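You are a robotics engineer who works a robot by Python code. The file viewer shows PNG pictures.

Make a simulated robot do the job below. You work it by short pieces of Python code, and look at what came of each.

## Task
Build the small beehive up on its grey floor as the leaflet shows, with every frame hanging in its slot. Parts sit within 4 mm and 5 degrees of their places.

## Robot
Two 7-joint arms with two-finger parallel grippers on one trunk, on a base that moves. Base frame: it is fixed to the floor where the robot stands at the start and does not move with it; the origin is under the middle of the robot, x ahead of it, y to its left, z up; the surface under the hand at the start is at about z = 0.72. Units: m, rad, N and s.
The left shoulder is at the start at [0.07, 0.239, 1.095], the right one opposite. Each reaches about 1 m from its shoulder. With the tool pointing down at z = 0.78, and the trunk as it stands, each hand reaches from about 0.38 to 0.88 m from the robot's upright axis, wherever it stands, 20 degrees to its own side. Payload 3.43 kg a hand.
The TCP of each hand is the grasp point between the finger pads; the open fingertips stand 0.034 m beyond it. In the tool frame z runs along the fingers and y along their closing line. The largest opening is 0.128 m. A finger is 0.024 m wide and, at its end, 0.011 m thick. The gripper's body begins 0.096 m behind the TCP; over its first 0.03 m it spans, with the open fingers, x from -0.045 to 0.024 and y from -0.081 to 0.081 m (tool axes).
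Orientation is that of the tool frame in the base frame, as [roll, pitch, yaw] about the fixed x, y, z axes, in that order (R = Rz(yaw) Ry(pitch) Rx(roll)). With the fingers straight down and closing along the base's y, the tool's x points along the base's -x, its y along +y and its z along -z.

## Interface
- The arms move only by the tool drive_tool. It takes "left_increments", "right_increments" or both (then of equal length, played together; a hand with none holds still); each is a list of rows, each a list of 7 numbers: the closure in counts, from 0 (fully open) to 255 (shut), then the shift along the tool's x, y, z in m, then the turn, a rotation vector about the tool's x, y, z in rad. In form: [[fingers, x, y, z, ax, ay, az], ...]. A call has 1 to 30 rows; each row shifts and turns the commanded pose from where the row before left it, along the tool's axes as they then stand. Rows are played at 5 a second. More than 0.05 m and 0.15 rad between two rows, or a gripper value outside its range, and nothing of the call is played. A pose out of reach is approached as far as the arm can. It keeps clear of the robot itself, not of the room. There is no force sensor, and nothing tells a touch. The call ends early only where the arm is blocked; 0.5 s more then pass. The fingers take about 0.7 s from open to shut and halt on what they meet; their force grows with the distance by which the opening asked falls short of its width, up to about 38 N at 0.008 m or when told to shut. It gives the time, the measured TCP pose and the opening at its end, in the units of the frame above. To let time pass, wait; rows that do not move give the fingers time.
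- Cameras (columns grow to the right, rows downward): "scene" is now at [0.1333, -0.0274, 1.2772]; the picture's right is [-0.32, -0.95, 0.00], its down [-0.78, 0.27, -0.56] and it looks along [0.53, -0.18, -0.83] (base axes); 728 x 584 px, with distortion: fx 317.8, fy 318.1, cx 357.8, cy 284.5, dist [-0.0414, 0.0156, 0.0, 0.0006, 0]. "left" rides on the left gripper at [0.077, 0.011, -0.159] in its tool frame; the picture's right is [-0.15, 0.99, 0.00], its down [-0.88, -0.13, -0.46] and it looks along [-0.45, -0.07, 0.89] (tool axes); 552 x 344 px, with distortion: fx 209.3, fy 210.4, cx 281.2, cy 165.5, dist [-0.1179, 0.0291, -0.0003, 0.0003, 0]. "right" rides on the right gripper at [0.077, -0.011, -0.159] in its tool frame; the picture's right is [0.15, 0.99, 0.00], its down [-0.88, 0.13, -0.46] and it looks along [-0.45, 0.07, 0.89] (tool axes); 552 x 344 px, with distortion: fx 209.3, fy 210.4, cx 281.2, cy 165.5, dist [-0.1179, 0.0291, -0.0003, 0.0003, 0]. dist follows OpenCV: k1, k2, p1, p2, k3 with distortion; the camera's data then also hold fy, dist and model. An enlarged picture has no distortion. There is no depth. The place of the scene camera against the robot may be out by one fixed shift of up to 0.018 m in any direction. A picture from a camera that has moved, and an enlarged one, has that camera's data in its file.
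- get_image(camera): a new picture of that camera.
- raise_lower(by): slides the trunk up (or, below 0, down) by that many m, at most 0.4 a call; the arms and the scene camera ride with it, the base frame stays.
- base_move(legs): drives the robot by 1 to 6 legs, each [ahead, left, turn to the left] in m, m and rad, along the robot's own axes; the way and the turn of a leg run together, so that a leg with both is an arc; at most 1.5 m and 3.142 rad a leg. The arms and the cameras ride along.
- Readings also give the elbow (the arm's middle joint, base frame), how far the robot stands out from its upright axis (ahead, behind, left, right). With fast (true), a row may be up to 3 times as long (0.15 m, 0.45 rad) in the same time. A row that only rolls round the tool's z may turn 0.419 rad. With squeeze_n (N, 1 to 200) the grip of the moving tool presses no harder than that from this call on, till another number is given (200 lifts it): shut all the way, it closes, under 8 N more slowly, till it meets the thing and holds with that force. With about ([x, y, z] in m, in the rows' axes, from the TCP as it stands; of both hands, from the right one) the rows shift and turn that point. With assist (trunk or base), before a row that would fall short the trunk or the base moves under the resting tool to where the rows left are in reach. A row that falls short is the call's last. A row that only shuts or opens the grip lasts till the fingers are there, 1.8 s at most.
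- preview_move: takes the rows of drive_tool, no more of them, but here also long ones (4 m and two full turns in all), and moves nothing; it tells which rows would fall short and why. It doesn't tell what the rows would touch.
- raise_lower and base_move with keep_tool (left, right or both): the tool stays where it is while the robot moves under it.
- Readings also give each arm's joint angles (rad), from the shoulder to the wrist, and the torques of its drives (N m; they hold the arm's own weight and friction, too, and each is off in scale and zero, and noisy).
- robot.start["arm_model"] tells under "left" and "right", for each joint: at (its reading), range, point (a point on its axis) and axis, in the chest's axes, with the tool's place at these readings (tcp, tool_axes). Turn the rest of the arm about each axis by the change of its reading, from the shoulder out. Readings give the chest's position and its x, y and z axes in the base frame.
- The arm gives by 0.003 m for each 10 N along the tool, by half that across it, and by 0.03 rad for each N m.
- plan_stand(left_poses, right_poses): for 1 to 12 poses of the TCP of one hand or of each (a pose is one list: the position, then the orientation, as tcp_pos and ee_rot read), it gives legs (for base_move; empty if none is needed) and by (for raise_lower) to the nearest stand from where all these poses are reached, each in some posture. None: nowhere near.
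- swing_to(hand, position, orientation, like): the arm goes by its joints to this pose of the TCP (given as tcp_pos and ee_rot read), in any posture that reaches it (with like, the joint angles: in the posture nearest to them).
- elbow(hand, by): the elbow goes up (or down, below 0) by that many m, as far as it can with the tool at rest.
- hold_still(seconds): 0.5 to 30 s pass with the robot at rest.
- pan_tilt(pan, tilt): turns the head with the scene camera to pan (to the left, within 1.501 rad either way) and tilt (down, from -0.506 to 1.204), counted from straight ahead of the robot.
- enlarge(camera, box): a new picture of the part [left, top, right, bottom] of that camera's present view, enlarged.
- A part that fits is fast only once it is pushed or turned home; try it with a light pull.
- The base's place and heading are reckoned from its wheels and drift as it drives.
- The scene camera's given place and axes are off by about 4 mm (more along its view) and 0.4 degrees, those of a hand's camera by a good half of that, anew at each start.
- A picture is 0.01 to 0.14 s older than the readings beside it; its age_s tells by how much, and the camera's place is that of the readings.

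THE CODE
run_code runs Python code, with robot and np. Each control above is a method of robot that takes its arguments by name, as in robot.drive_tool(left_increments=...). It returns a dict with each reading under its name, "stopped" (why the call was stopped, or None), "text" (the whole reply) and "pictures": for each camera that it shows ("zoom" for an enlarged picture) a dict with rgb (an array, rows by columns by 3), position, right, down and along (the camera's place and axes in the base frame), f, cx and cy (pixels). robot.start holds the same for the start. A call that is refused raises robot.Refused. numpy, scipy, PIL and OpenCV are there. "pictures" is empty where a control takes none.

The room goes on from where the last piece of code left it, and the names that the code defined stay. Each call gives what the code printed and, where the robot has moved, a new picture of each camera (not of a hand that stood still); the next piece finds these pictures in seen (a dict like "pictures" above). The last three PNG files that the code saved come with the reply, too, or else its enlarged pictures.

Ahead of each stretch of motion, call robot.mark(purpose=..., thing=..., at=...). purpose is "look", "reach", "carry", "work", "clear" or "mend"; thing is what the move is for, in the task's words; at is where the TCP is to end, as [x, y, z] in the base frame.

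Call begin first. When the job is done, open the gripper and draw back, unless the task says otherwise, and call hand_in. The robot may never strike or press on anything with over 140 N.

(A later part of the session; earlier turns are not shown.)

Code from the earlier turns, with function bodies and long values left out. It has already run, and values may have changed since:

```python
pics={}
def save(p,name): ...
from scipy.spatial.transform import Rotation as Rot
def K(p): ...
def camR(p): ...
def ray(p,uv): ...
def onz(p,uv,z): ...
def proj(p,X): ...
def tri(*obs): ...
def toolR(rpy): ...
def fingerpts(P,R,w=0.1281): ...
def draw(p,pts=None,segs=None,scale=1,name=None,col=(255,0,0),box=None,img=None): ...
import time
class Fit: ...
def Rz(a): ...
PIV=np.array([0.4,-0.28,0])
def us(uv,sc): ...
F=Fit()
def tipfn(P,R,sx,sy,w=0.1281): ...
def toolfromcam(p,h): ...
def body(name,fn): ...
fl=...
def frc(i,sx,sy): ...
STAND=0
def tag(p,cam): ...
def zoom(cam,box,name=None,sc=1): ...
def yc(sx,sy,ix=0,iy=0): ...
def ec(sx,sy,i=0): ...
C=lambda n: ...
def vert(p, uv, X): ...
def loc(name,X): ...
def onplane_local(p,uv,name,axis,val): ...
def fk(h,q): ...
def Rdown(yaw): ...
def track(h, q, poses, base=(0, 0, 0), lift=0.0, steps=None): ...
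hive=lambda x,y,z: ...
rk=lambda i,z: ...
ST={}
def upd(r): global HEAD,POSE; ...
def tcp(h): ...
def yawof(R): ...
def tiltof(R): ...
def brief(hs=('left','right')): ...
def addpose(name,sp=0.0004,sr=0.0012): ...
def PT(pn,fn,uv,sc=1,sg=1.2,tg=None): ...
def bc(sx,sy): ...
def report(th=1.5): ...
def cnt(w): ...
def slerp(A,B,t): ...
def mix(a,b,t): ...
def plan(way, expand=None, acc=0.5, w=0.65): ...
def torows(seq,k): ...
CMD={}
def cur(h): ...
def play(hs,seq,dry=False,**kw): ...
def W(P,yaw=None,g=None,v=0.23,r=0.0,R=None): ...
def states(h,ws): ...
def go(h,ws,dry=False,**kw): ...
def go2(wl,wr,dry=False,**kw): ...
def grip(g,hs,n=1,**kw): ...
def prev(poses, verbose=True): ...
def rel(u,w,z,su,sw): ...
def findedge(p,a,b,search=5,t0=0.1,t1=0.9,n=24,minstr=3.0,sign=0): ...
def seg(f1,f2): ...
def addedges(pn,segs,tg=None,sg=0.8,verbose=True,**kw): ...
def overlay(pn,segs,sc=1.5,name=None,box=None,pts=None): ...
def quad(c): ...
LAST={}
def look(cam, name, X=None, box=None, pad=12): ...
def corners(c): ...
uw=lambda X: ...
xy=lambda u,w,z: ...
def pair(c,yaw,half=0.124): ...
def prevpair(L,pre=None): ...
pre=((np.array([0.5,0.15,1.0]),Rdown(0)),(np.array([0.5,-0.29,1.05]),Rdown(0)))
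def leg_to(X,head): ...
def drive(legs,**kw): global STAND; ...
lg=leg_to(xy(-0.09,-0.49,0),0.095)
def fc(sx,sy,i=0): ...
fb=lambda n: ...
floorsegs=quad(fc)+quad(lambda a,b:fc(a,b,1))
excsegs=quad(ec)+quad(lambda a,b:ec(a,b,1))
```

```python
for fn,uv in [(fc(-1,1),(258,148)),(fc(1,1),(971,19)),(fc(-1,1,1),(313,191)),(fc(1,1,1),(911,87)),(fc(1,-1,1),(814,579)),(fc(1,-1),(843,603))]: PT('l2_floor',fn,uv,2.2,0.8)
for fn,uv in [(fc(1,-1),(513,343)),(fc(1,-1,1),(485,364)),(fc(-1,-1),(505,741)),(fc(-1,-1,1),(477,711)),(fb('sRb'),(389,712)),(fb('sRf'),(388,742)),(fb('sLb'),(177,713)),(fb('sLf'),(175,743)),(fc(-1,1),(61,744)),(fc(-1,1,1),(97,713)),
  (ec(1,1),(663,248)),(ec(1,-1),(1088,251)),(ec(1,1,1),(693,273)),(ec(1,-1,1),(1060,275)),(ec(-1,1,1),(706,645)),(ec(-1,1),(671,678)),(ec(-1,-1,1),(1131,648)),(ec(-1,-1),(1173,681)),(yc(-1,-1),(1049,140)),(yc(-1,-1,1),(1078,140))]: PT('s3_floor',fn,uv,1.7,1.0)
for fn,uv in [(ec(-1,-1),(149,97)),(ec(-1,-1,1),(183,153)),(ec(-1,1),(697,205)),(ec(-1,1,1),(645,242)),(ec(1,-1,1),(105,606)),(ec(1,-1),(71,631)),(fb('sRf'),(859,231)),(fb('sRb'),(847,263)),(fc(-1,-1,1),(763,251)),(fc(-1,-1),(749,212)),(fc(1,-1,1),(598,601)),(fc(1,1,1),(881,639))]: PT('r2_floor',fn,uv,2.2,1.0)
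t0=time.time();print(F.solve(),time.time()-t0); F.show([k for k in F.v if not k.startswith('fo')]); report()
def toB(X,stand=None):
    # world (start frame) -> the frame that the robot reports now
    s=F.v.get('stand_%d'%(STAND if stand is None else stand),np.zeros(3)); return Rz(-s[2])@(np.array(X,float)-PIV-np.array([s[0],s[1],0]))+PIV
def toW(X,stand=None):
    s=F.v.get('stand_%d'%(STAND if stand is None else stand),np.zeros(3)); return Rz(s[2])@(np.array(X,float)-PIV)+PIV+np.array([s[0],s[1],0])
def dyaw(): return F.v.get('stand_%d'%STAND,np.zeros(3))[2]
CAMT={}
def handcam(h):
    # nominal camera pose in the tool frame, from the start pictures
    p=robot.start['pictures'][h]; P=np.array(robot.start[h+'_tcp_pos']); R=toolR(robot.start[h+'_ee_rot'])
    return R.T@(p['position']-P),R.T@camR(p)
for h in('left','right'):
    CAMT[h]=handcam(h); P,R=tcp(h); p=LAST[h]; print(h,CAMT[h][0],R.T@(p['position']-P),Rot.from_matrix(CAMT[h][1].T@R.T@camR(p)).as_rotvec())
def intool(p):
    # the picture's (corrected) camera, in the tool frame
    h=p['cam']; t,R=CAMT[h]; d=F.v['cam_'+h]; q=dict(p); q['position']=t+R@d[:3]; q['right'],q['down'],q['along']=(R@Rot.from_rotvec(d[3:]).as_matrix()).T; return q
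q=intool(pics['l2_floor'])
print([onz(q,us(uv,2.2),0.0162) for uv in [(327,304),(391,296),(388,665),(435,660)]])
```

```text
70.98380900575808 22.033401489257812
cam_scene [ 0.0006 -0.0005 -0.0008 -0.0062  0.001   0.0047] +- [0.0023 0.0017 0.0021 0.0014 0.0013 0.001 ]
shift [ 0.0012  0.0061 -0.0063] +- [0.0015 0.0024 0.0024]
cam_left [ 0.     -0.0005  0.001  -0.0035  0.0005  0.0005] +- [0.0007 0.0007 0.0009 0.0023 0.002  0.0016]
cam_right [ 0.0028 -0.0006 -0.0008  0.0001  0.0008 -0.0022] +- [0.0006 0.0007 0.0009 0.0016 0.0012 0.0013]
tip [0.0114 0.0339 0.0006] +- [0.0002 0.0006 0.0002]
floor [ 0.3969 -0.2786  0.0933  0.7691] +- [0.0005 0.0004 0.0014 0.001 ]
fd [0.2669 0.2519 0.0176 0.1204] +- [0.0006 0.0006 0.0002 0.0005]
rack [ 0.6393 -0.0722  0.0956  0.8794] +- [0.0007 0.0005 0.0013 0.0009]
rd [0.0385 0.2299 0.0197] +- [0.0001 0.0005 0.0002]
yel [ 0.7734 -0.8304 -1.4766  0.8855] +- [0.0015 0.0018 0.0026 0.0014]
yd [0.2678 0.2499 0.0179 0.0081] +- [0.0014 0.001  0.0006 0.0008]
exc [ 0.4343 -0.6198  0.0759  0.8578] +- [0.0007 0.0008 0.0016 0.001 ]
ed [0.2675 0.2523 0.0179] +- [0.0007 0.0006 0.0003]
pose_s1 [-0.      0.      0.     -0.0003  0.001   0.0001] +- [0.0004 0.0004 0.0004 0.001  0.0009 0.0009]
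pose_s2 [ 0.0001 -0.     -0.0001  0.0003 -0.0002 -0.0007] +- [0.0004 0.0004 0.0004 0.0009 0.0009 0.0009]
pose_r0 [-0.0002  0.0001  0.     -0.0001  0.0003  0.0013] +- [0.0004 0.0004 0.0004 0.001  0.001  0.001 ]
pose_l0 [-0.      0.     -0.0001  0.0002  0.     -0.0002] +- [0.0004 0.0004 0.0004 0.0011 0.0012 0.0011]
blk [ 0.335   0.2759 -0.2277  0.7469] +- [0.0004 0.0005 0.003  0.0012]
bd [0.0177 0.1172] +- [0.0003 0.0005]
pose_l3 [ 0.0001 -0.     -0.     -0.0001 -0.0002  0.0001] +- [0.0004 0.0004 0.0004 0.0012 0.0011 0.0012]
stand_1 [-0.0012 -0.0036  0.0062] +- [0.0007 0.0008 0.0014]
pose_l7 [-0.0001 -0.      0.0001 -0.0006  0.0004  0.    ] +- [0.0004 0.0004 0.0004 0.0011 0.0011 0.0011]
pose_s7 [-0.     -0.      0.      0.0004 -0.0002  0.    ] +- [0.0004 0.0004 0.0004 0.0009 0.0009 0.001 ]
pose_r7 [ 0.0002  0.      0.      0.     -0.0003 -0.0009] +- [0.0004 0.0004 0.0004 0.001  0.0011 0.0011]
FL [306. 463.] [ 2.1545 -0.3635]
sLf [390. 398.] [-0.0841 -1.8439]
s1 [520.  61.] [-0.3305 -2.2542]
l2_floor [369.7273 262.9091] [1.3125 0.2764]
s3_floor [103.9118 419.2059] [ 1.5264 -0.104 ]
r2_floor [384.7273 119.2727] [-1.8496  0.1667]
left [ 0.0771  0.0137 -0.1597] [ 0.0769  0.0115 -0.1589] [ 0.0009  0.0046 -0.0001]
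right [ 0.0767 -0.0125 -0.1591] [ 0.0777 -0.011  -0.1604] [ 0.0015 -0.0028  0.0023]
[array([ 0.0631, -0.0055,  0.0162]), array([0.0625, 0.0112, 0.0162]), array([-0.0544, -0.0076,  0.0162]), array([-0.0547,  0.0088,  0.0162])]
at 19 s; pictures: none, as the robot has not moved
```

```python
def mount(h,tau=np.radians(27.05),az=np.radians(8.38)):
    s=1 if h=='left' else -1; a=s*az
    right=np.array([-np.sin(a),np.cos(a),0]); along=np.array([-np.sin(tau)*np.cos(a),-np.sin(tau)*np.sin(a),np.cos(tau)])
    return np.array([0.077,s*0.0113,-0.159]),np.array([right,np.cross(along,right),along]).T
MS={'left':[],'right':[]}
def logmount(h,p,P,R):
    t,Q=mount(h); MS[h].append(np.r_[R.T@(p['position']-P)-t,Rot.from_matrix(R.T@camR(p)@Q.T).as_rotvec()])
for h in('left','right'):
    CAMT[h]=mount(h)
    logmount(h,robot.start['pictures'][h],np.array(robot.start[h+'_tcp_pos']),toolR(robot.start[h+'_ee_rot'])); logmount(h,LAST[h],*tcp(h))
logmount('left',pics['l1_blk'],np.array([0.3337,0.2766,0.8214]),Rot.from_rotvec([0.0016,-0.002,0]).as_matrix()@Rdown(-1.8036))
print(np.array(MS['left']),np.array(MS['right']),sep='\n')
def toolpic(p):
    t,Q=CAMT[p['cam']]; q=dict(p); q['position']=t; q['right'],q['down'],q['along']=Q.T; q['pose']=None; q['stand']='tool'; q.pop('_e',None); return q
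def toolfromcam(p):
    t,Q=CAMT[p['cam']]; R=camR(p)@Q.T; return np.array(p['position'])-R@t,R
F.pts=[q for q in F.pts if q[4] not in('r0_f','l0_f','s1_rf','s1_lf')]
pics['r0_ft']=toolpic(pics['r0_f']);pics['l0_ft']=toolpic(pics['l0_f'])
for pn,sc,T,L,sg in [('r0_ft',2,(np.zeros(3),np.eye(3)),[((222,147),1,-1),((222,250),-1,-1),((824,238),1,1),((797,327),-1,1)],1.3),
                  ('l0_ft',2,(np.zeros(3),np.eye(3)),[((232,268),1,-1),((257,362),-1,-1),((834,184),1,1),((837,284),-1,1)],1.3),
                  ('s1_rf',1.5,toolfromcam(pics['r0_f']),[((765,402),-1,-1),((857,465),1,-1),((218,665),1,1)],2.5),
                  ('s1_lf',1.5,toolfromcam(pics['l0_f']),[((244,560),-1,1),((221,625),1,1),((897,455),1,-1)],2.5)]:
    for uv,sx,sy in L: PT(pn,tipfn(*T,sx,sy),uv,sc,sg)
src4='''
class Track(dict):
    def __init__(s,d): super().__init__(d); s.used=set()
    def __getitem__(s,k): s.used.add(k); return super().__getitem__(k)
def fsolve(s,free=None,iters=6):
    free=list(s.v) if free is None else [k for k in free if k in s.v]
    idx=dict(zip(free,np.cumsum([0]+[len(s.v[k]) for k in free]))); n=sum(len(s.v[k]) for k in free)
    obs=[]
    for kind,L in((0,s.pts),(1,s.lines)):
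        for o in L:
            t=Track(s.v); s.res(t,pts=[o] if kind==0 else [],lines=[o] if kind else [])
            if t.used&set(free): obs.append((kind,o,t.used))
    def ev(v,sel):
        return s.res(v,True,pts=[obs[i][1] for i in sel if obs[i][0]==0],lines=[obs[i][1] for i in sel if obs[i][0]==1])
    allsel=list(range(len(obs))); dep={k:[i for i in allsel if k in obs[i][2]] for k in free}
    for it in range(iters):
        r=ev(s.v,allsel); off=np.cumsum([0]+[len(x) for x in r]); r0=np.concatenate(r)
        if it<2 or it==4:
            J=np.zeros((len(r0),n))
            for k in free:
                if not dep[k]: continue
                rows=np.concatenate([np.arange(off[i],off[i+1]) for i in dep[k]])
                for j in range(len(s.v[k])):
                    v=dict(s.v); v[k]=s.v[k].copy(); v[k][j]+=1e-6
                    J[rows,idx[k]+j]=(np.concatenate(ev(v,dep[k]))-r0[rows])/1e-6
        w=1/np.sqrt(1+r0*r0/4) if it else 1/np.sqrt(1+r0*r0/100)
        A=J.T@(J*w[:,None])+np.eye(n)*1e-2; b=J.T@(w*r0)
        for k in free:
            if k in s.prior:
                i=np.arange(idx[k],idx[k]+len(s.v[k])); A[i,i]+=1/s.prior[k][1]**2; b[i]+=(s.v[k]-s.prior[k][0])/s.prior[k][1]**2
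        dx=-np.linalg.solve(A,b)
        for k in free: s.v[k]=s.v[k]+dx[idx[k]:idx[k]+len(s.v[k])]
    sd=np.sqrt(np.diag(np.linalg.inv(A))); s.sd={k:sd[idx[k]:idx[k]+len(s.v[k])] for k in free}
    return 'rms %.2f n %d'%(np.sqrt(np.mean(np.concatenate(ev(s.v,allsel))**2)),len(r0))
Fit.solve=fsolve
def main(): return [k for k in F.sd if not k.startswith(('fo','pose_'))]
'''
exec(src4)
t0=time.time();print(F.solve(),time.time()-t0); F.show(main()); report()
q=F.cam(toolpic(pics['l2_floor']))
print([onz(q,us(uv,2.2),0.0162) for uv in [(327,304),(391,296),(388,665),(435,660)]])
```

```text
[[ 0.0001  0.0024 -0.0007  0.0015 -0.0042  0.0034]
 [-0.0001  0.0002  0.0001 -0.0026 -0.0038  0.0013]
 [-0.0007  0.0003 -0.      0.0014 -0.0004  0.0029]]
[[-0.0003 -0.0012 -0.0001 -0.0018 -0.0019 -0.0017]
 [ 0.0007  0.0003 -0.0014 -0.0002 -0.0006  0.0017]]
rms 0.57 n 408 2.053921937942505
cam_scene [ 0.0005 -0.0003 -0.0009 -0.0064  0.0005  0.0042] +- [0.0023 0.0017 0.0021 0.0014 0.0014 0.0011]
shift [ 0.0014  0.0053 -0.0056] +- [0.0015 0.0024 0.0024]
cam_left [-0.0002 -0.0003  0.0006 -0.0036  0.0006  0.0002] +- [0.0006 0.0006 0.0009 0.0023 0.0021 0.0016]
cam_right [ 0.0022 -0.0001 -0.001   0.001   0.0012 -0.0028] +- [0.0004 0.0006 0.0009 0.0017 0.0013 0.0013]
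tip [0.0114 0.034  0.0006] +- [0.0002 0.0006 0.0002]
floor [ 0.3973 -0.2793  0.0941  0.7691] +- [0.0006 0.0005 0.0015 0.001 ]
fd [0.2671 0.2521 0.0176 0.1206] +- [0.0006 0.0005 0.0002 0.0005]
rack [ 0.6394 -0.0725  0.0962  0.8797] +- [0.0009 0.0005 0.0014 0.0011]
rd [0.0385 0.23   0.0197] +- [0.0001 0.0006 0.0002]
yel [ 0.7745 -0.8312 -1.4758  0.8855] +- [0.0016 0.0018 0.0027 0.0015]
yd [0.268  0.2501 0.0179 0.0081] +- [0.0014 0.001  0.0006 0.0008]
exc [ 0.435  -0.6208  0.0767  0.8579] +- [0.0008 0.0008 0.0017 0.001 ]
ed [0.2677 0.2525 0.018 ] +- [0.0006 0.0006 0.0003]
blk [ 0.3349  0.2757 -0.2271  0.7468] +- [0.0004 0.0005 0.003  0.0012]
bd [0.0178 0.1173] +- [0.0003 0.0005]
stand_1 [-0.0008 -0.0042  0.0064] +- [0.0007 0.0008 0.0014]
FL [306. 463.] [ 2.1371 -0.3078]
sLf [390. 398.] [-0.0874 -1.8012]
s1 [520.  61.] [-0.3167 -2.261 ]
l2_floor [369.7273 262.9091] [1.3081 0.2436]
s3_floor [103.9118 419.2059] [ 1.5003 -0.0903]
r2_floor [384.7273 119.2727] [-1.8432  0.1971]
[array([ 0.0638, -0.0078,  0.0162]), array([0.0632, 0.0089, 0.0162]), array([-0.0531, -0.0093,  0.0162]), array([-0.0534,  0.0069,  0.0162])]
at 19 s; pictures: none, as the robot has not moved
```

```python
def body6(name,fn): return lambda v: v[name][:3]+Rot.from_rotvec(v[name][3:]).as_matrix()@np.array(fn(v),float)
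P,R=toolfromcam(LAST['left']); print(P,tcp('left')[0])
F.add('blkh',np.r_[toW(P+R@np.array([0.004,0,0.0162])),0,0,yawof(R)+np.pi/2+dyaw()])
def bh(sx,sy,z=0): return body6('blkh',lambda v:[sx*v['bd'][0]/2,sy*v['bd'][1]/2,z])
bsegs=quad(bh)+quad(lambda a,b:bh(a,b,-0.027))
X=np.vstack([corners(bh),corners(lambda a,b:bh(a,b,-0.027))])
look('left','l2_blk',X);look('scene','s3_blk',X);look('right','r2_blk',X)
for n,sc in(('l2_blk',2.5),('s3_blk',1.6),('r2_blk',2)): overlay(n,bsegs,sc)
```

```text
[ 0.2997 -0.2727  0.9027] [ 0.2991 -0.272   0.9026]
at 19 s; pictures: l2_blk.png, s3_blk.png, r2_blk.png
```

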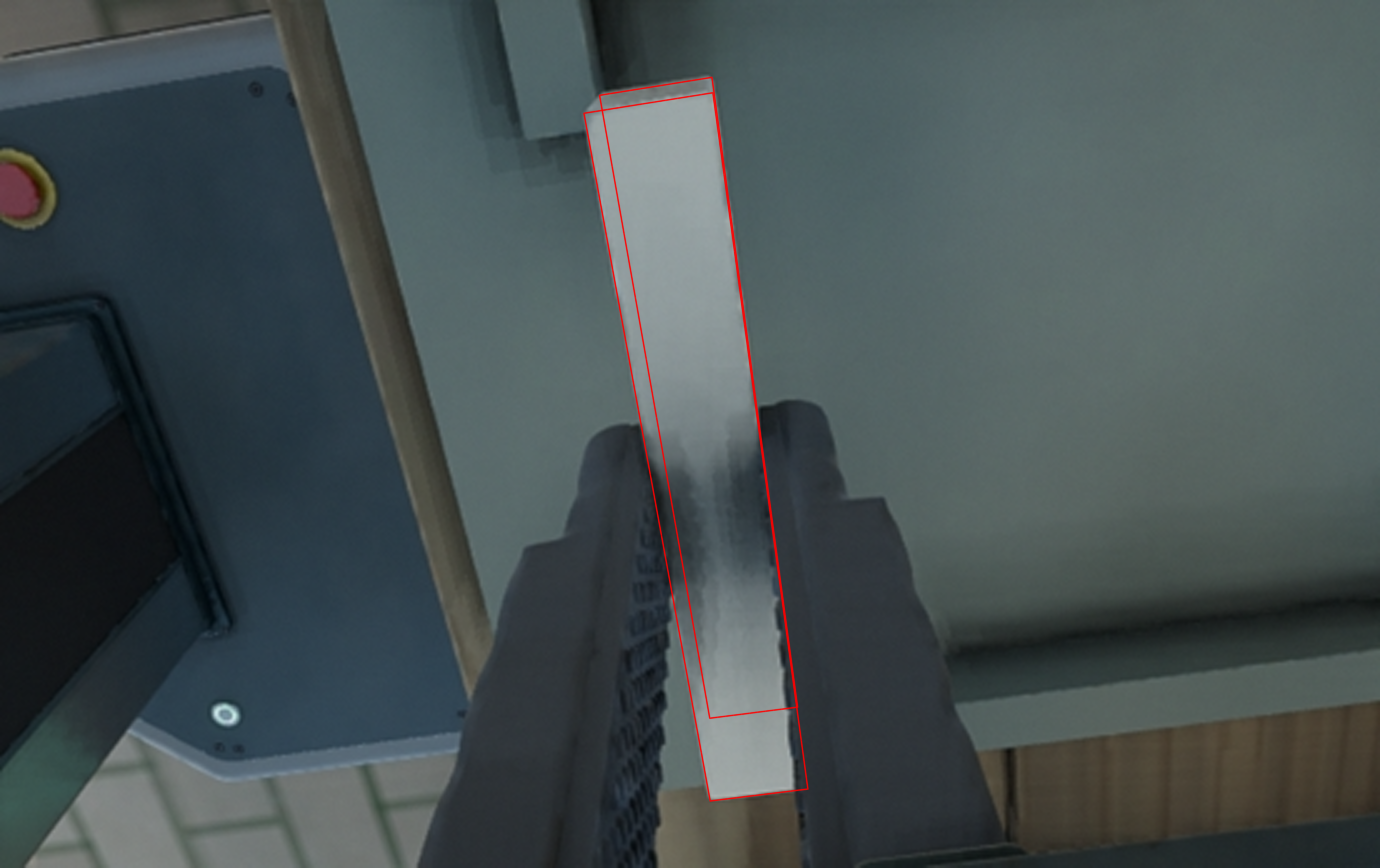

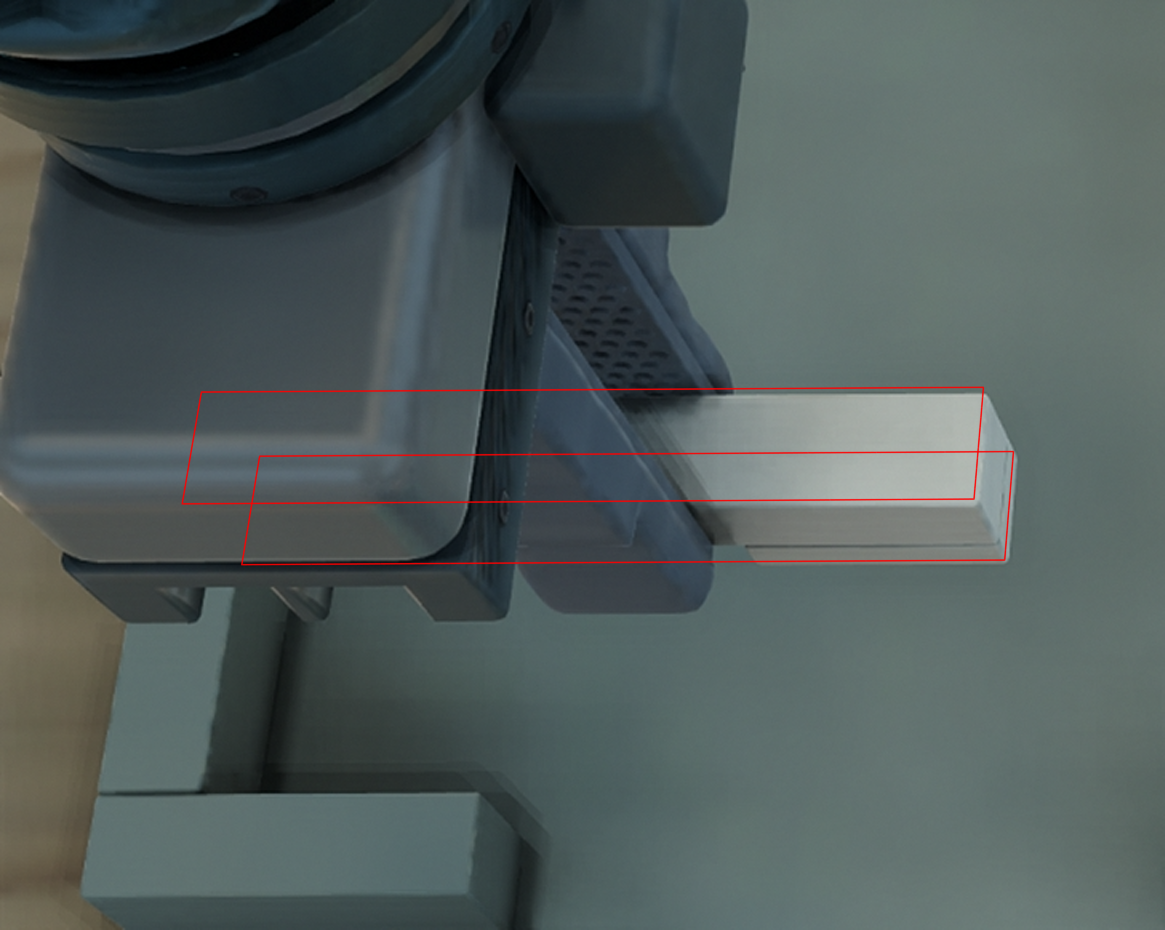

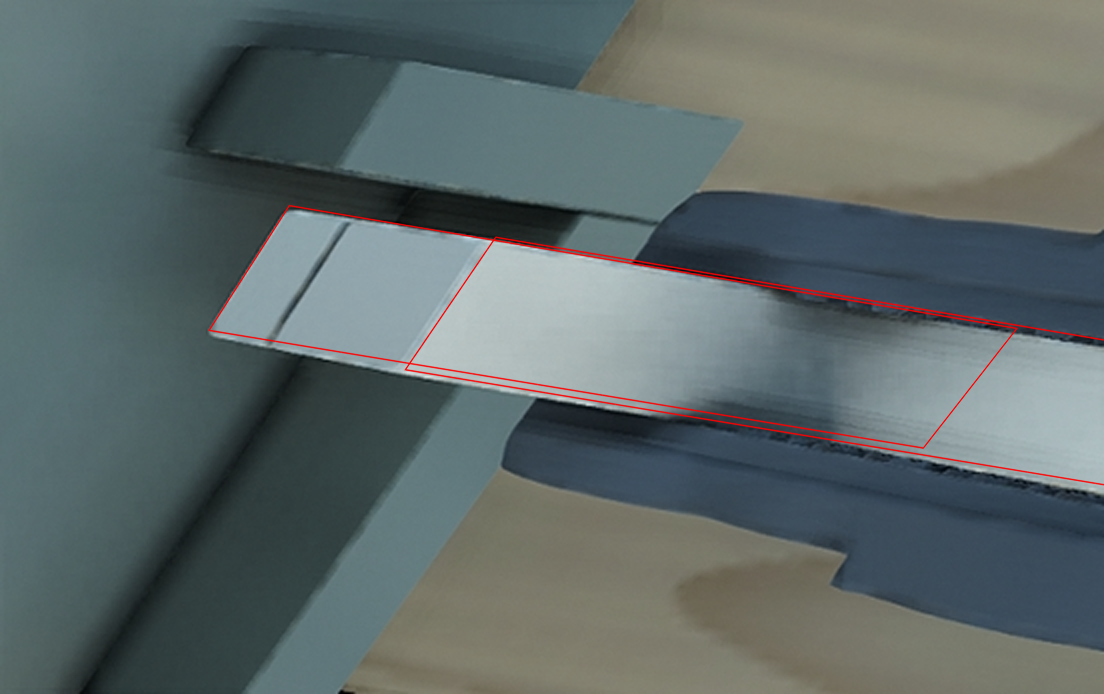

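```python
for fn,uv in [(bh(-1,1),(585,112)),(bh(1,1),(712,91)),(bh(-1,-1),(710,796))]: PT('l2_blk',fn,uv,2.5,1.0)
for fn,uv in [(bh(1,-1),(988,393)),(bh(-1,-1),(979,505)),(bh(-1,-1,-0.027),(1008,564))]: PT('s3_blk',fn,uv,1.6,3.0)
for fn,uv in [(bh(-1,-1),(486,238)),(bh(1,-1),(401,368)),(bh(-1,-1,-0.027),(287,208)),(bh(1,-1,-0.027),(208,335))]: PT('r2_blk',fn,uv,2,3.0)
F.prior['blkh']=(F.v['blkh'].copy(),np.array([.01,.01,.003,.03,.01,.01]))
print(F.solve()); F.show(['blkh','floor','stand_1','cam_left','cam_right'])
def toolW(h):
    # best estimate of the tool's pose in the world frame, from the hand camera's pose
    p=LAST[h]; P,R=toolfromcam(p); return toW(P),Rz(dyaw())@R
Pw,Rw=toolW('left'); ob=Rw.T@(F.v['blkh'][:3]-Pw); Rb=Rw.T@Rot.from_rotvec(F.v['blkh'][3:]).as_matrix(); print(ob, Rot.from_matrix(Rb@Rz(-np.pi/2)@np.diag([-1,1,-1.])).as_rotvec())
def H(x,y,z): v=F.v['floor']; return np.array([v[0],v[1],z])+Rz(v[2])@np.array([x,y,0])
CMD['left']=toolfromcam(LAST['left'])
ty=F.v['floor'][2]-np.pi/2
tgt=H(-0.1248,0,0.806)-Rdown(ty)@ob; print(tgt,toB(tgt))
go('left',[W(toB(tgt)+[0,0,0.04],ty-dyaw(),r=0.03),W(toB(tgt),v=0.1)])
```

```text
rms 0.57 n 428
blkh [ 0.2985 -0.2737  0.8859  0.0078 -0.0022  0.0926] +- [0.0006 0.0007 0.0012 0.0156 0.0088 0.0038]
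floor [ 0.3973 -0.2793  0.094   0.769 ] +- [0.0006 0.0005 0.0015 0.001 ]
stand_1 [-0.0009 -0.0043  0.0064] +- [0.0007 0.0008 0.0014]
cam_left [-0.0002 -0.0002  0.0006 -0.0031  0.0007  0.0002] +- [0.0005 0.0006 0.0008 0.0022 0.0019 0.0015]
cam_right [ 0.0022 -0.0002 -0.0009  0.0008  0.0011 -0.0031] +- [0.0004 0.0005 0.0009 0.0017 0.0013 0.0012]
[0.0039 0.     0.0169] [0.0026 0.0076 0.0007]
[ 0.2734 -0.295   0.8229] [ 0.2742 -0.2899  0.8229]
  left 5 rows; err [-0.9827  0.811   0.0487] mm [ 0.0022 -0.0024  0.0007] w 0.0168 t 20.2
at 20 s; pictures: scene, left
```

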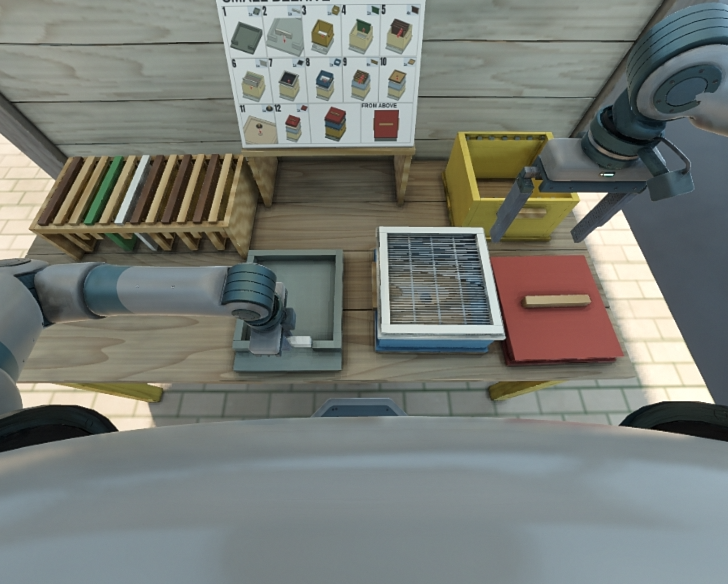

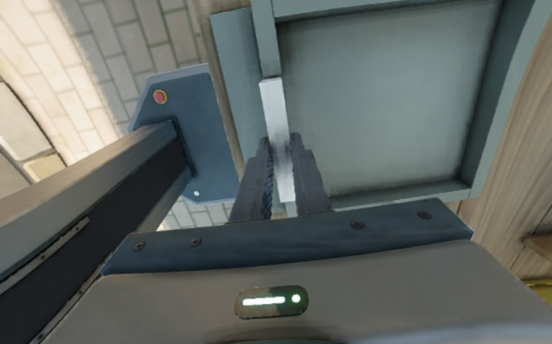

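```python
look('left','l3_gap',np.array([H(-0.125,0.1,0.77),H(-0.125,-0.09,0.77)]),pad=10)
logmount('left',LAST['left'],*tcp('left'))
Pw,Rw=toolW('left'); F.add('blkh2',np.r_[Pw+Rw@ob,Rot.from_matrix(Rw@Rb).as_rotvec()]); print(loc('floor',F.v['blkh2'][:3]),F.v['blkh2'][3:])
def bh2(sx,sy,z=0): return body6('blkh2',lambda v:[sx*v['bd'][0]/2,sy*v['bd'][1]/2,z])
stubs=[seg(fb('sLb'),fb('sLf')),seg(fb('sRb'),fb('sRf')),seg(fb('sLf'),fb('FL')),seg(fb('sRf'),fb('FR')),seg(fb('sLb'),fc(-1,1,1)),seg(fb('sRb'),fc(-1,-1,1))]
b2=quad(bh2)+quad(lambda a,b:bh2(a,b,-0.027))
overlay('l3_gap',stubs+b2,2.5)
look('scene','s4_gap',np.array([H(-0.125,0.0,0.8),H(-0.135,-0.12,0.75)]),pad=15); overlay('s4_gap',stubs+b2,1.5)
look('right','r3_gap',np.array([H(-0.125,0.07,0.8),H(-0.135,-0.1,0.75)]),pad=10); overlay('r3_gap',stubs+b2,2)
del F.v['blkh2']
```

```text
[-0.1262 -0.0002  0.0386] [ 0.0067 -0.      0.0923]
at 20 s; pictures: l3_gap.png, s4_gap.png, r3_gap.png
```

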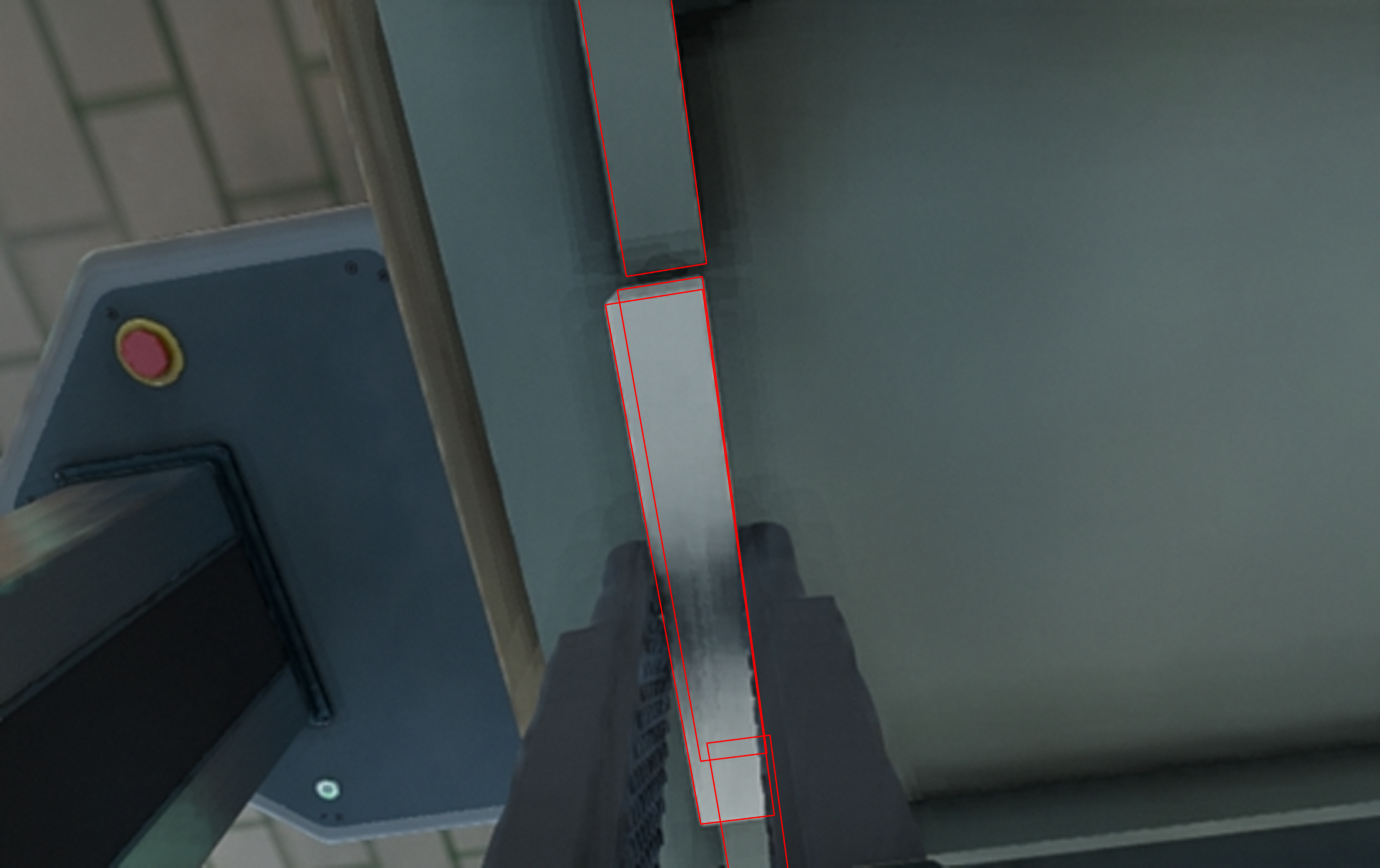

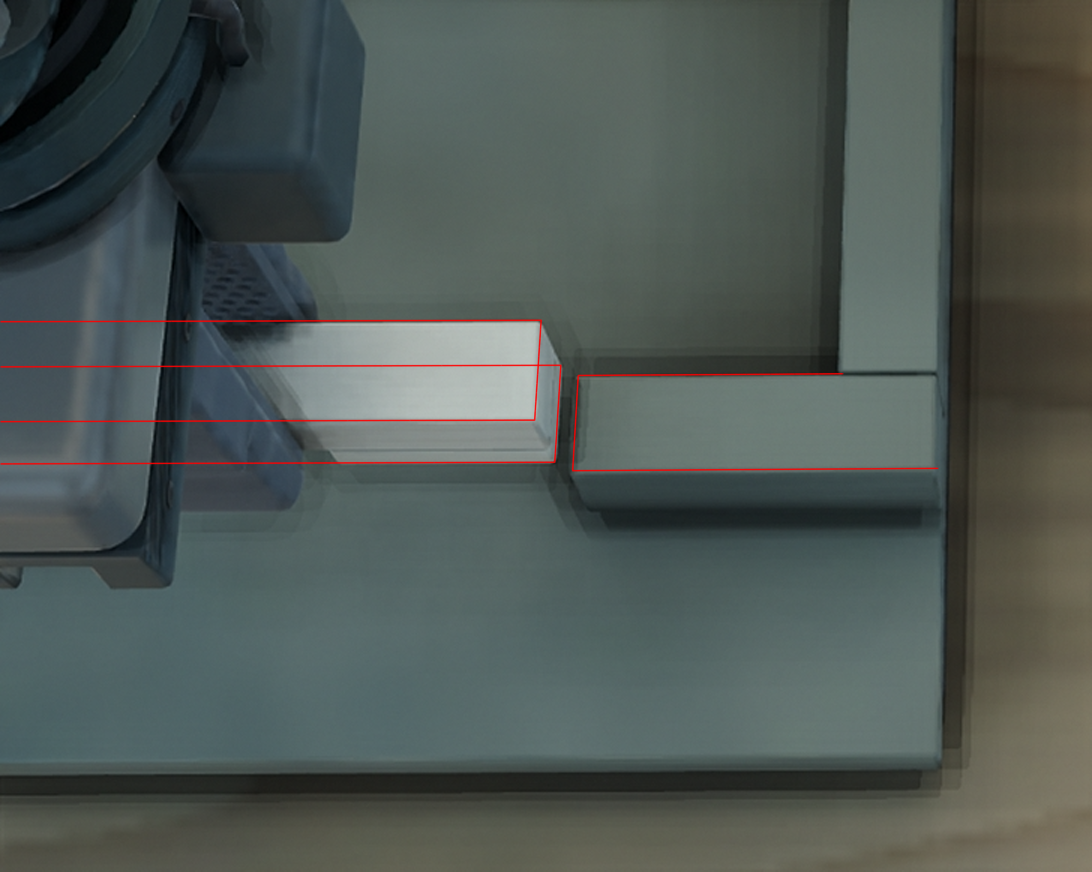

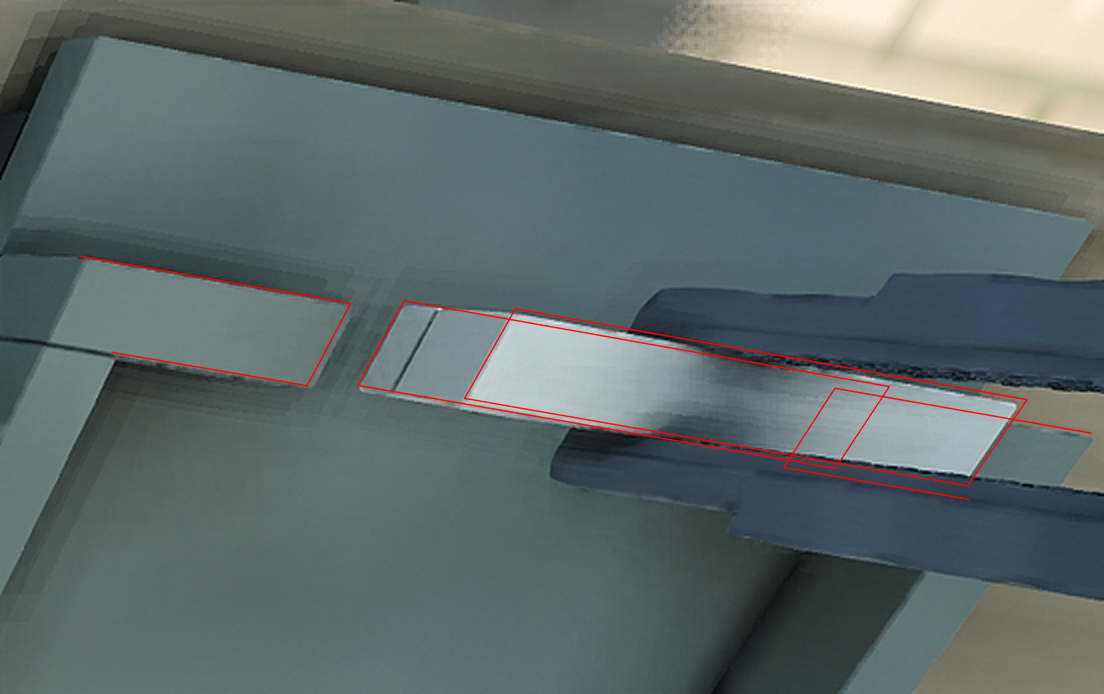

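```python
P0=CMD['left'][0]; d=Rz(0.088)@np.array([0.0013,0,0])
go('left',[W(P0+d+[0,0,-0.008],v=0.06,r=0.004),W(P0+d+[0,0,-0.0392],v=0.05)])
look('left','l4_gap',np.array([H(-0.125,0.1,0.77),H(-0.125,-0.09,0.77)]),pad=10); logmount('left',LAST['left'],*tcp('left'))
Pw,Rw=toolW('left'); print(loc('floor',Pw+Rw@ob))
overlay('l4_gap',stubs,2)
look('scene','s5_gap',np.array([H(-0.125,0.0,0.8),H(-0.135,-0.12,0.75)]),pad=15); overlay('s5_gap',[],1.3)
```

```text
left 5 rows; err [-0.6776  1.6967  1.2487] mm [ 0.0042 -0.0022  0.0027] w 0.0168 t 21.5
[-0.1244  0.0015 -0.0005]
at 22 s; pictures: scene, left, l4_gap.png, s5_gap.png
```

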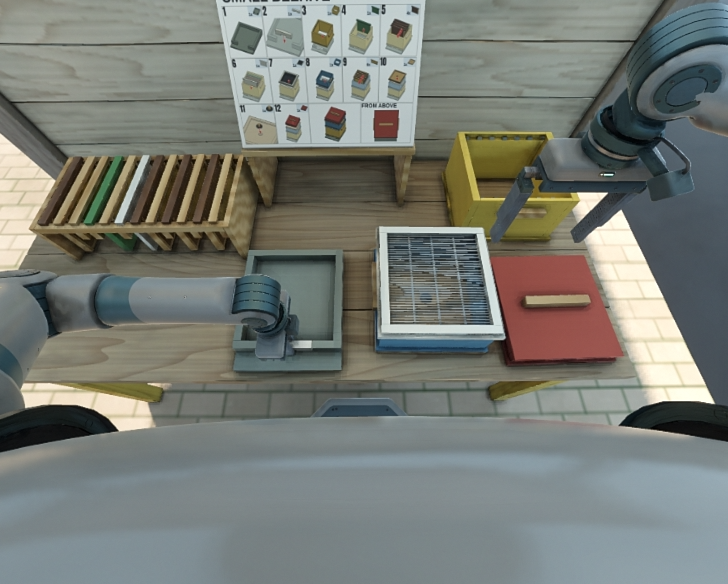

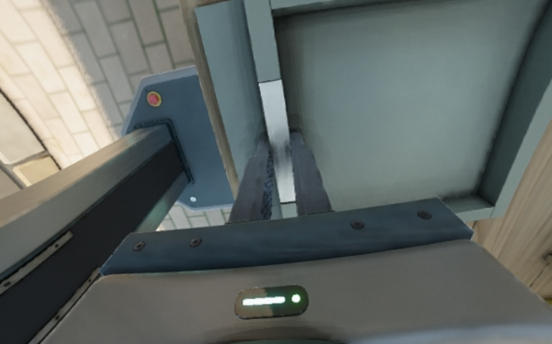

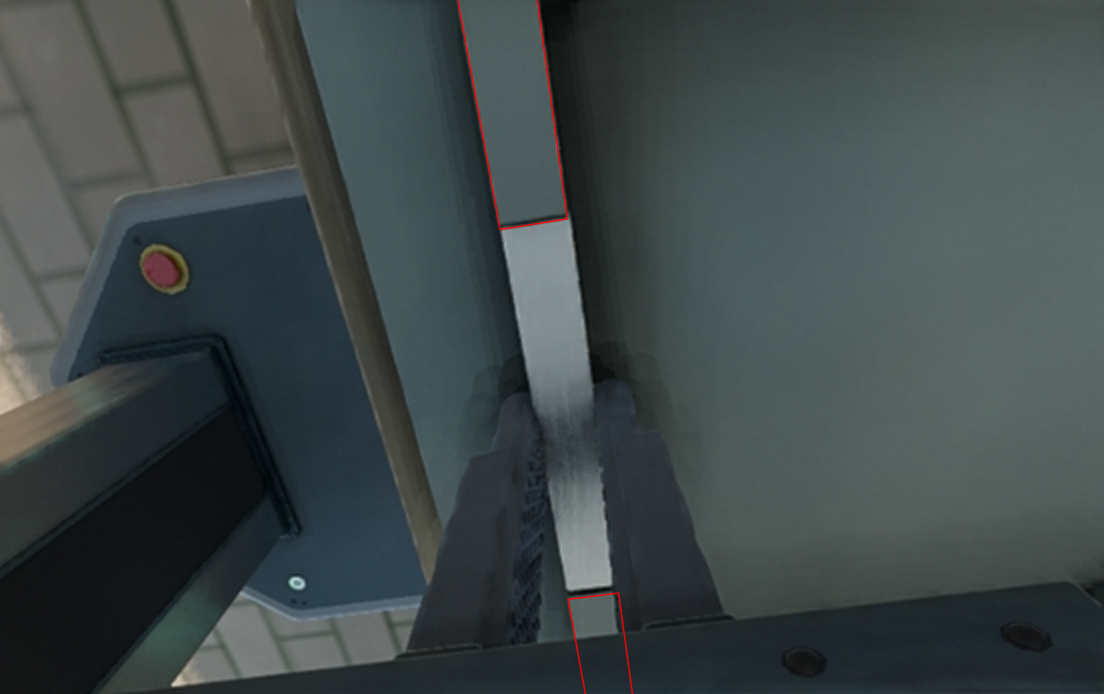

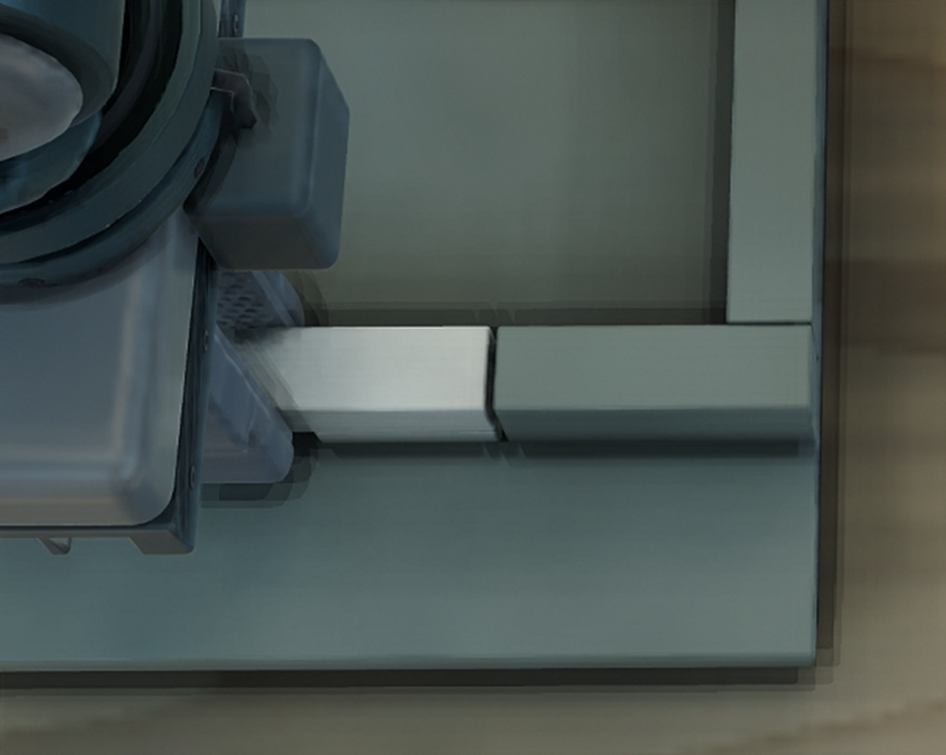

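```python
robot.mark(purpose='clear',thing='entrance block',at=[0.42,-0.33,1.0])
grip(cnt(0.045),['left'])
P0=CMD['left'][0]
go('left',[W(P0+[0,0,0.09],r=0.05),W(toB(xy(0.40,-0.38,1.0)),0.088,cnt(0.06))])
p=tag(robot.get_image(camera='scene')['pictures']['scene'],'scene'); q=F.cam(p)
bw=uw(toW([ST['chest position'][0]-0.005,ST['chest position'][1],0])); print('robot uw',bw)
for z in (0.15,0.25): print(z,[(uw(onz(q,uv,z))-bw).round(3) for uv in [(328,398),(392,398),(408,414),(313,414)]])
print('leg',[uw(onz(q,uv,0)).round(3) for uv in [(490,386),(493,400)]])
look('scene','s6_y',np.array([xy(0.55,-0.75,0.72),xy(0.83,-1.05,0.89),xy(0.83,-0.75,0.89)]),pad=15)
yelsegs=quad(yc)+quad(lambda a,b:yc(a,b,1,1))
overlay('s6_y',yelsegs,1.5)
look('scene','s6_f',corners(fc),pad=15); overlay('s6_f',[],1.3)
```

```text
grip [0.0447] None
  left 16 rows; err [-0.1382  1.1025 -0.6   ] mm [ 0.0048 -0.0016  0.0006] w 0.0588 t 25.8
robot uw [-0.0874 -0.4848  0.    ]
0.15 [array([0.285, 0.125, 0.15 ]), array([ 0.283, -0.132,  0.15 ]), array([ 0.223, -0.191,  0.15 ]), array([0.225, 0.183, 0.15 ])]
0.25 [array([0.273, 0.116, 0.25 ]), array([ 0.272, -0.122,  0.25 ]), array([ 0.215, -0.177,  0.25 ]), array([0.218, 0.169, 0.25 ])]
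leg [array([ 0.26 , -1.081,  0.   ]), array([ 0.199, -1.083,  0.   ])]
at 26 s; pictures: scene, left, s6_y.png, s6_f.png
```

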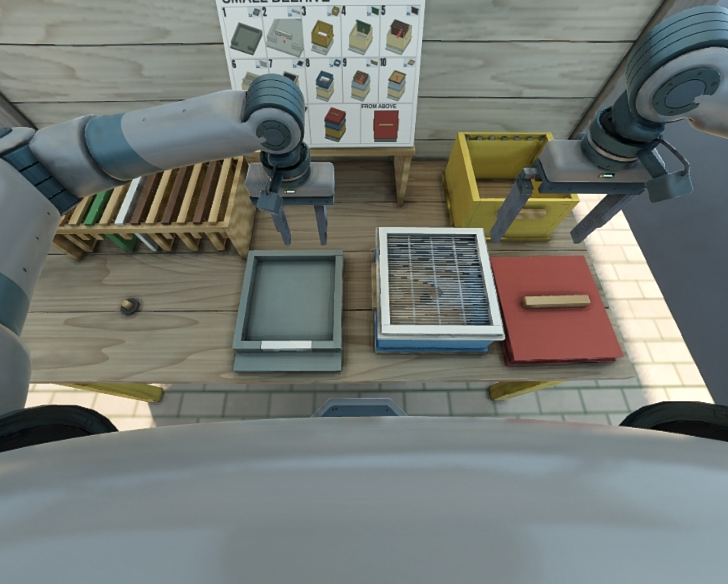

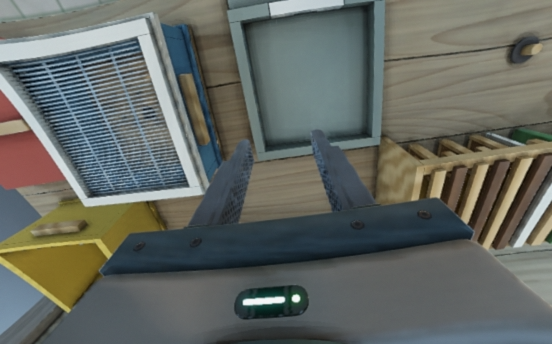

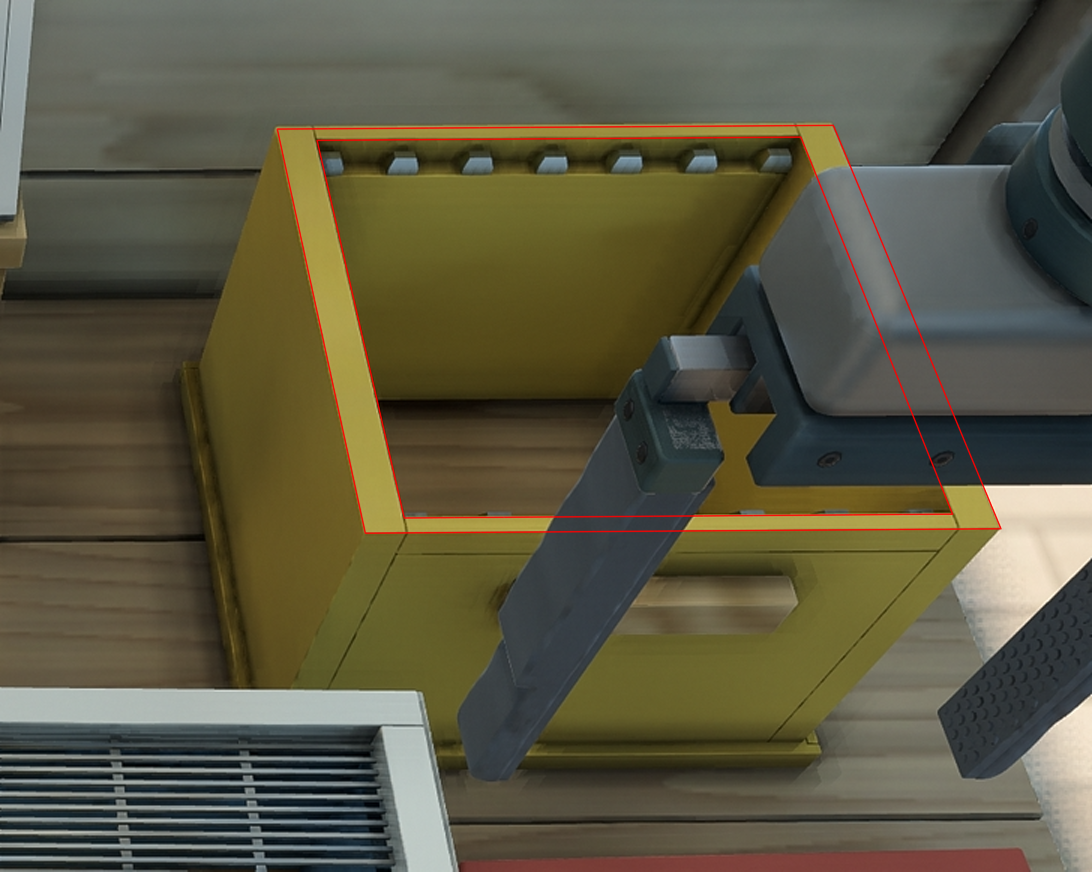

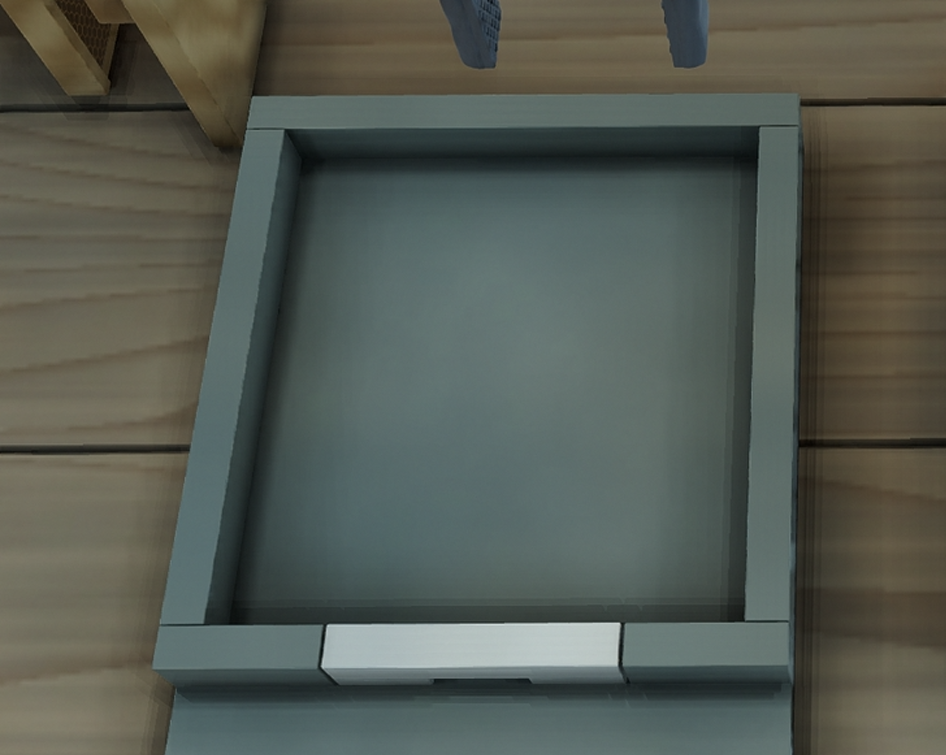

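```python
for fn,uv in [(yc(-1,1),(277,127)),(yc(1,1),(833,124)),(yc(-1,-1),(365,533)),(yc(1,-1),(1001,528)),(yc(-1,-1,1,1),(404,517)),(yc(-1,1,1,1),(318,141)),(yc(1,1,1,1),(802,137)),(yc(1,-1,1,1),(953,513))]: PT('s6_y',fn,uv,1.5,1.0)
pics['s6_f']['_e']=[]
addedges('s6_f',floorsegs,search=3)
print(F.solve()); F.show(main())
q=C('s6_y')
print('teeth',[onplane_local(q,us(uv,1.5),'yel',1,0.108).round(4) for uv in [(402,163),(478,162),(552,161),(626,160),(700,160)]])
print('tooth',[onplane_local(q,us(uv,1.5),'yel',1,0.108).round(4) for uv in [(537,173),(567,173),(538,165),(567,165),(544,156),(561,156)]])
print('skirt',[onplane_local(q,us(uv,1.5),'yel',2,-0.1655).round(4) for uv in [(812,768),(822,752)]],vert(q,us((822,757),1.5),yc(1,-1)(F.v)+[-0.007,-0.008,0]))
print('wall foot',vert(q,us((806,738),1.5),yc(1,-1)(F.v)),vert(q,us((200,364),1.5),yc(-1,1)(F.v)))
print('skirt top',[onplane_local(q,us(uv,1.5),'yel',2,-0.153).round(4) for uv in [(821,741),(182,363),(200,364),(806,738)]])
robot.mark(purpose='reach',thing='yellow box',at=list(xy(0.69,-0.77,0.87)))
drive([leg_to(toB(xy(-0.055,-0.80,0)),ST['robot x, y, heading'][2])]);
```

```text
edge s6_f 0 [-1.  -0.8];   edge s6_f 1 [1.  1.3];   edge s6_f 2 [-0.4 -0.5];   edge s6_f 3 [-1.9 -1.2];   edge s6_f 4 [-0.4 -1. ];   edge s6_f 5 [1.6 1.7];   edge s6_f 6 [-0.2 -0.1];   edge s6_f 7 [-1.4 -1.3];
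rms 0.56 n 460
cam_scene [ 0.0007 -0.0006 -0.001  -0.007   0.0006  0.0043] +- [0.0023 0.0017 0.0021 0.0012 0.0012 0.001 ]
shift [ 0.0016  0.0055 -0.0058] +- [0.0014 0.0024 0.0024]
cam_left [-0.0003 -0.0001  0.0005 -0.0028  0.0007  0.0002] +- [0.0005 0.0006 0.0008 0.0022 0.0019 0.0015]
cam_right [ 0.0022 -0.0002 -0.0009  0.0009  0.0011 -0.003 ] +- [0.0004 0.0005 0.0009 0.0017 0.0013 0.0012]
tip [0.0114 0.0339 0.0006] +- [0.0002 0.0006 0.0002]
floor [ 0.3974 -0.2794  0.0939  0.7689] +- [0.0006 0.0005 0.0013 0.001 ]
fd [0.2675 0.2522 0.0177 0.1206] +- [0.0005 0.0004 0.0002 0.0005]
rack [ 0.6392 -0.0724  0.0961  0.88  ] +- [0.0009 0.0005 0.0014 0.001 ]
rd [0.0385 0.2298 0.0197] +- [0.0001 0.0005 0.0002]
yel [ 0.7754 -0.8325 -1.4759  0.8847] +- [0.0013 0.0014 0.0017 0.0013]
yd [0.2685 0.2506 0.0178 0.0086] +- [0.0008 0.0008 0.0004 0.0004]
exc [ 0.4351 -0.6211  0.0767  0.8576] +- [0.0008 0.0008 0.0017 0.001 ]
ed [0.2678 0.2526 0.018 ] +- [0.0006 0.0006 0.0003]
blk [ 0.3349  0.2758 -0.2272  0.7467] +- [0.0004 0.0005 0.003  0.0011]
bd [0.0177 0.1174] +- [0.0002 0.0004]
stand_1 [-0.0007 -0.0045  0.0065] +- [0.0007 0.0007 0.0012]
blkh [ 0.2986 -0.2738  0.8859  0.0078 -0.0021  0.0926] +- [0.0006 0.0007 0.0012 0.0156 0.0088 0.0038]
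teeth [array([-0.075 ,  0.108 , -0.0062]), array([-0.0385,  0.108 , -0.0059]), array([-0.003 ,  0.108 , -0.0056]), array([ 0.0324,  0.108 , -0.0053]), array([ 0.0682,  0.108 , -0.0056])]
tooth [array([-0.0075,  0.108 , -0.0123]), array([ 0.0071,  0.108 , -0.0124]), array([-0.0089,  0.108 , -0.0078]), array([ 0.0052,  0.108 , -0.0079]), array([-0.008 ,  0.108 , -0.0028]), array([ 0.0001,  0.108 , -0.0029])]
skirt [array([ 0.142 , -0.1341, -0.1655]), array([ 0.1497, -0.1245, -0.1655])] [ 0.6558 -0.9867  0.7283]
wall foot [ 0.6634 -0.978   0.7326] [ 0.8876 -0.6865  0.7354]
skirt top [array([ 0.1418, -0.1265, -0.153 ]), array([-0.1433,  0.1301, -0.153 ]), array([-0.1333,  0.1293, -0.153 ]), array([ 0.1348, -0.1247, -0.153 ])]
t 28.5 stopped None base [0.0201, -0.7914, 0.081] chest [0.0243, -0.7967, 1.32]
  left [ 0.4954 -0.6519  0.9994] yaw 0.0826 tilt [0.0044 0.0024] w 0.0588 q [1.218, 0.553, -1.381, 2.108, 1.309, -1.721, 1.508] el [0.4136, -0.3211, 1.1945]
  right [ 0.4733 -1.053   1.0829] yaw 0.0796 tilt [0.0024 0.0022] w 0.1281 q [1.344, 1.075, -1.292, 2.36, -1.593, 1.7, -1.874] el [0.3618, -1.373, 1.2781]
at 28 s; pictures: scene, right, left
```

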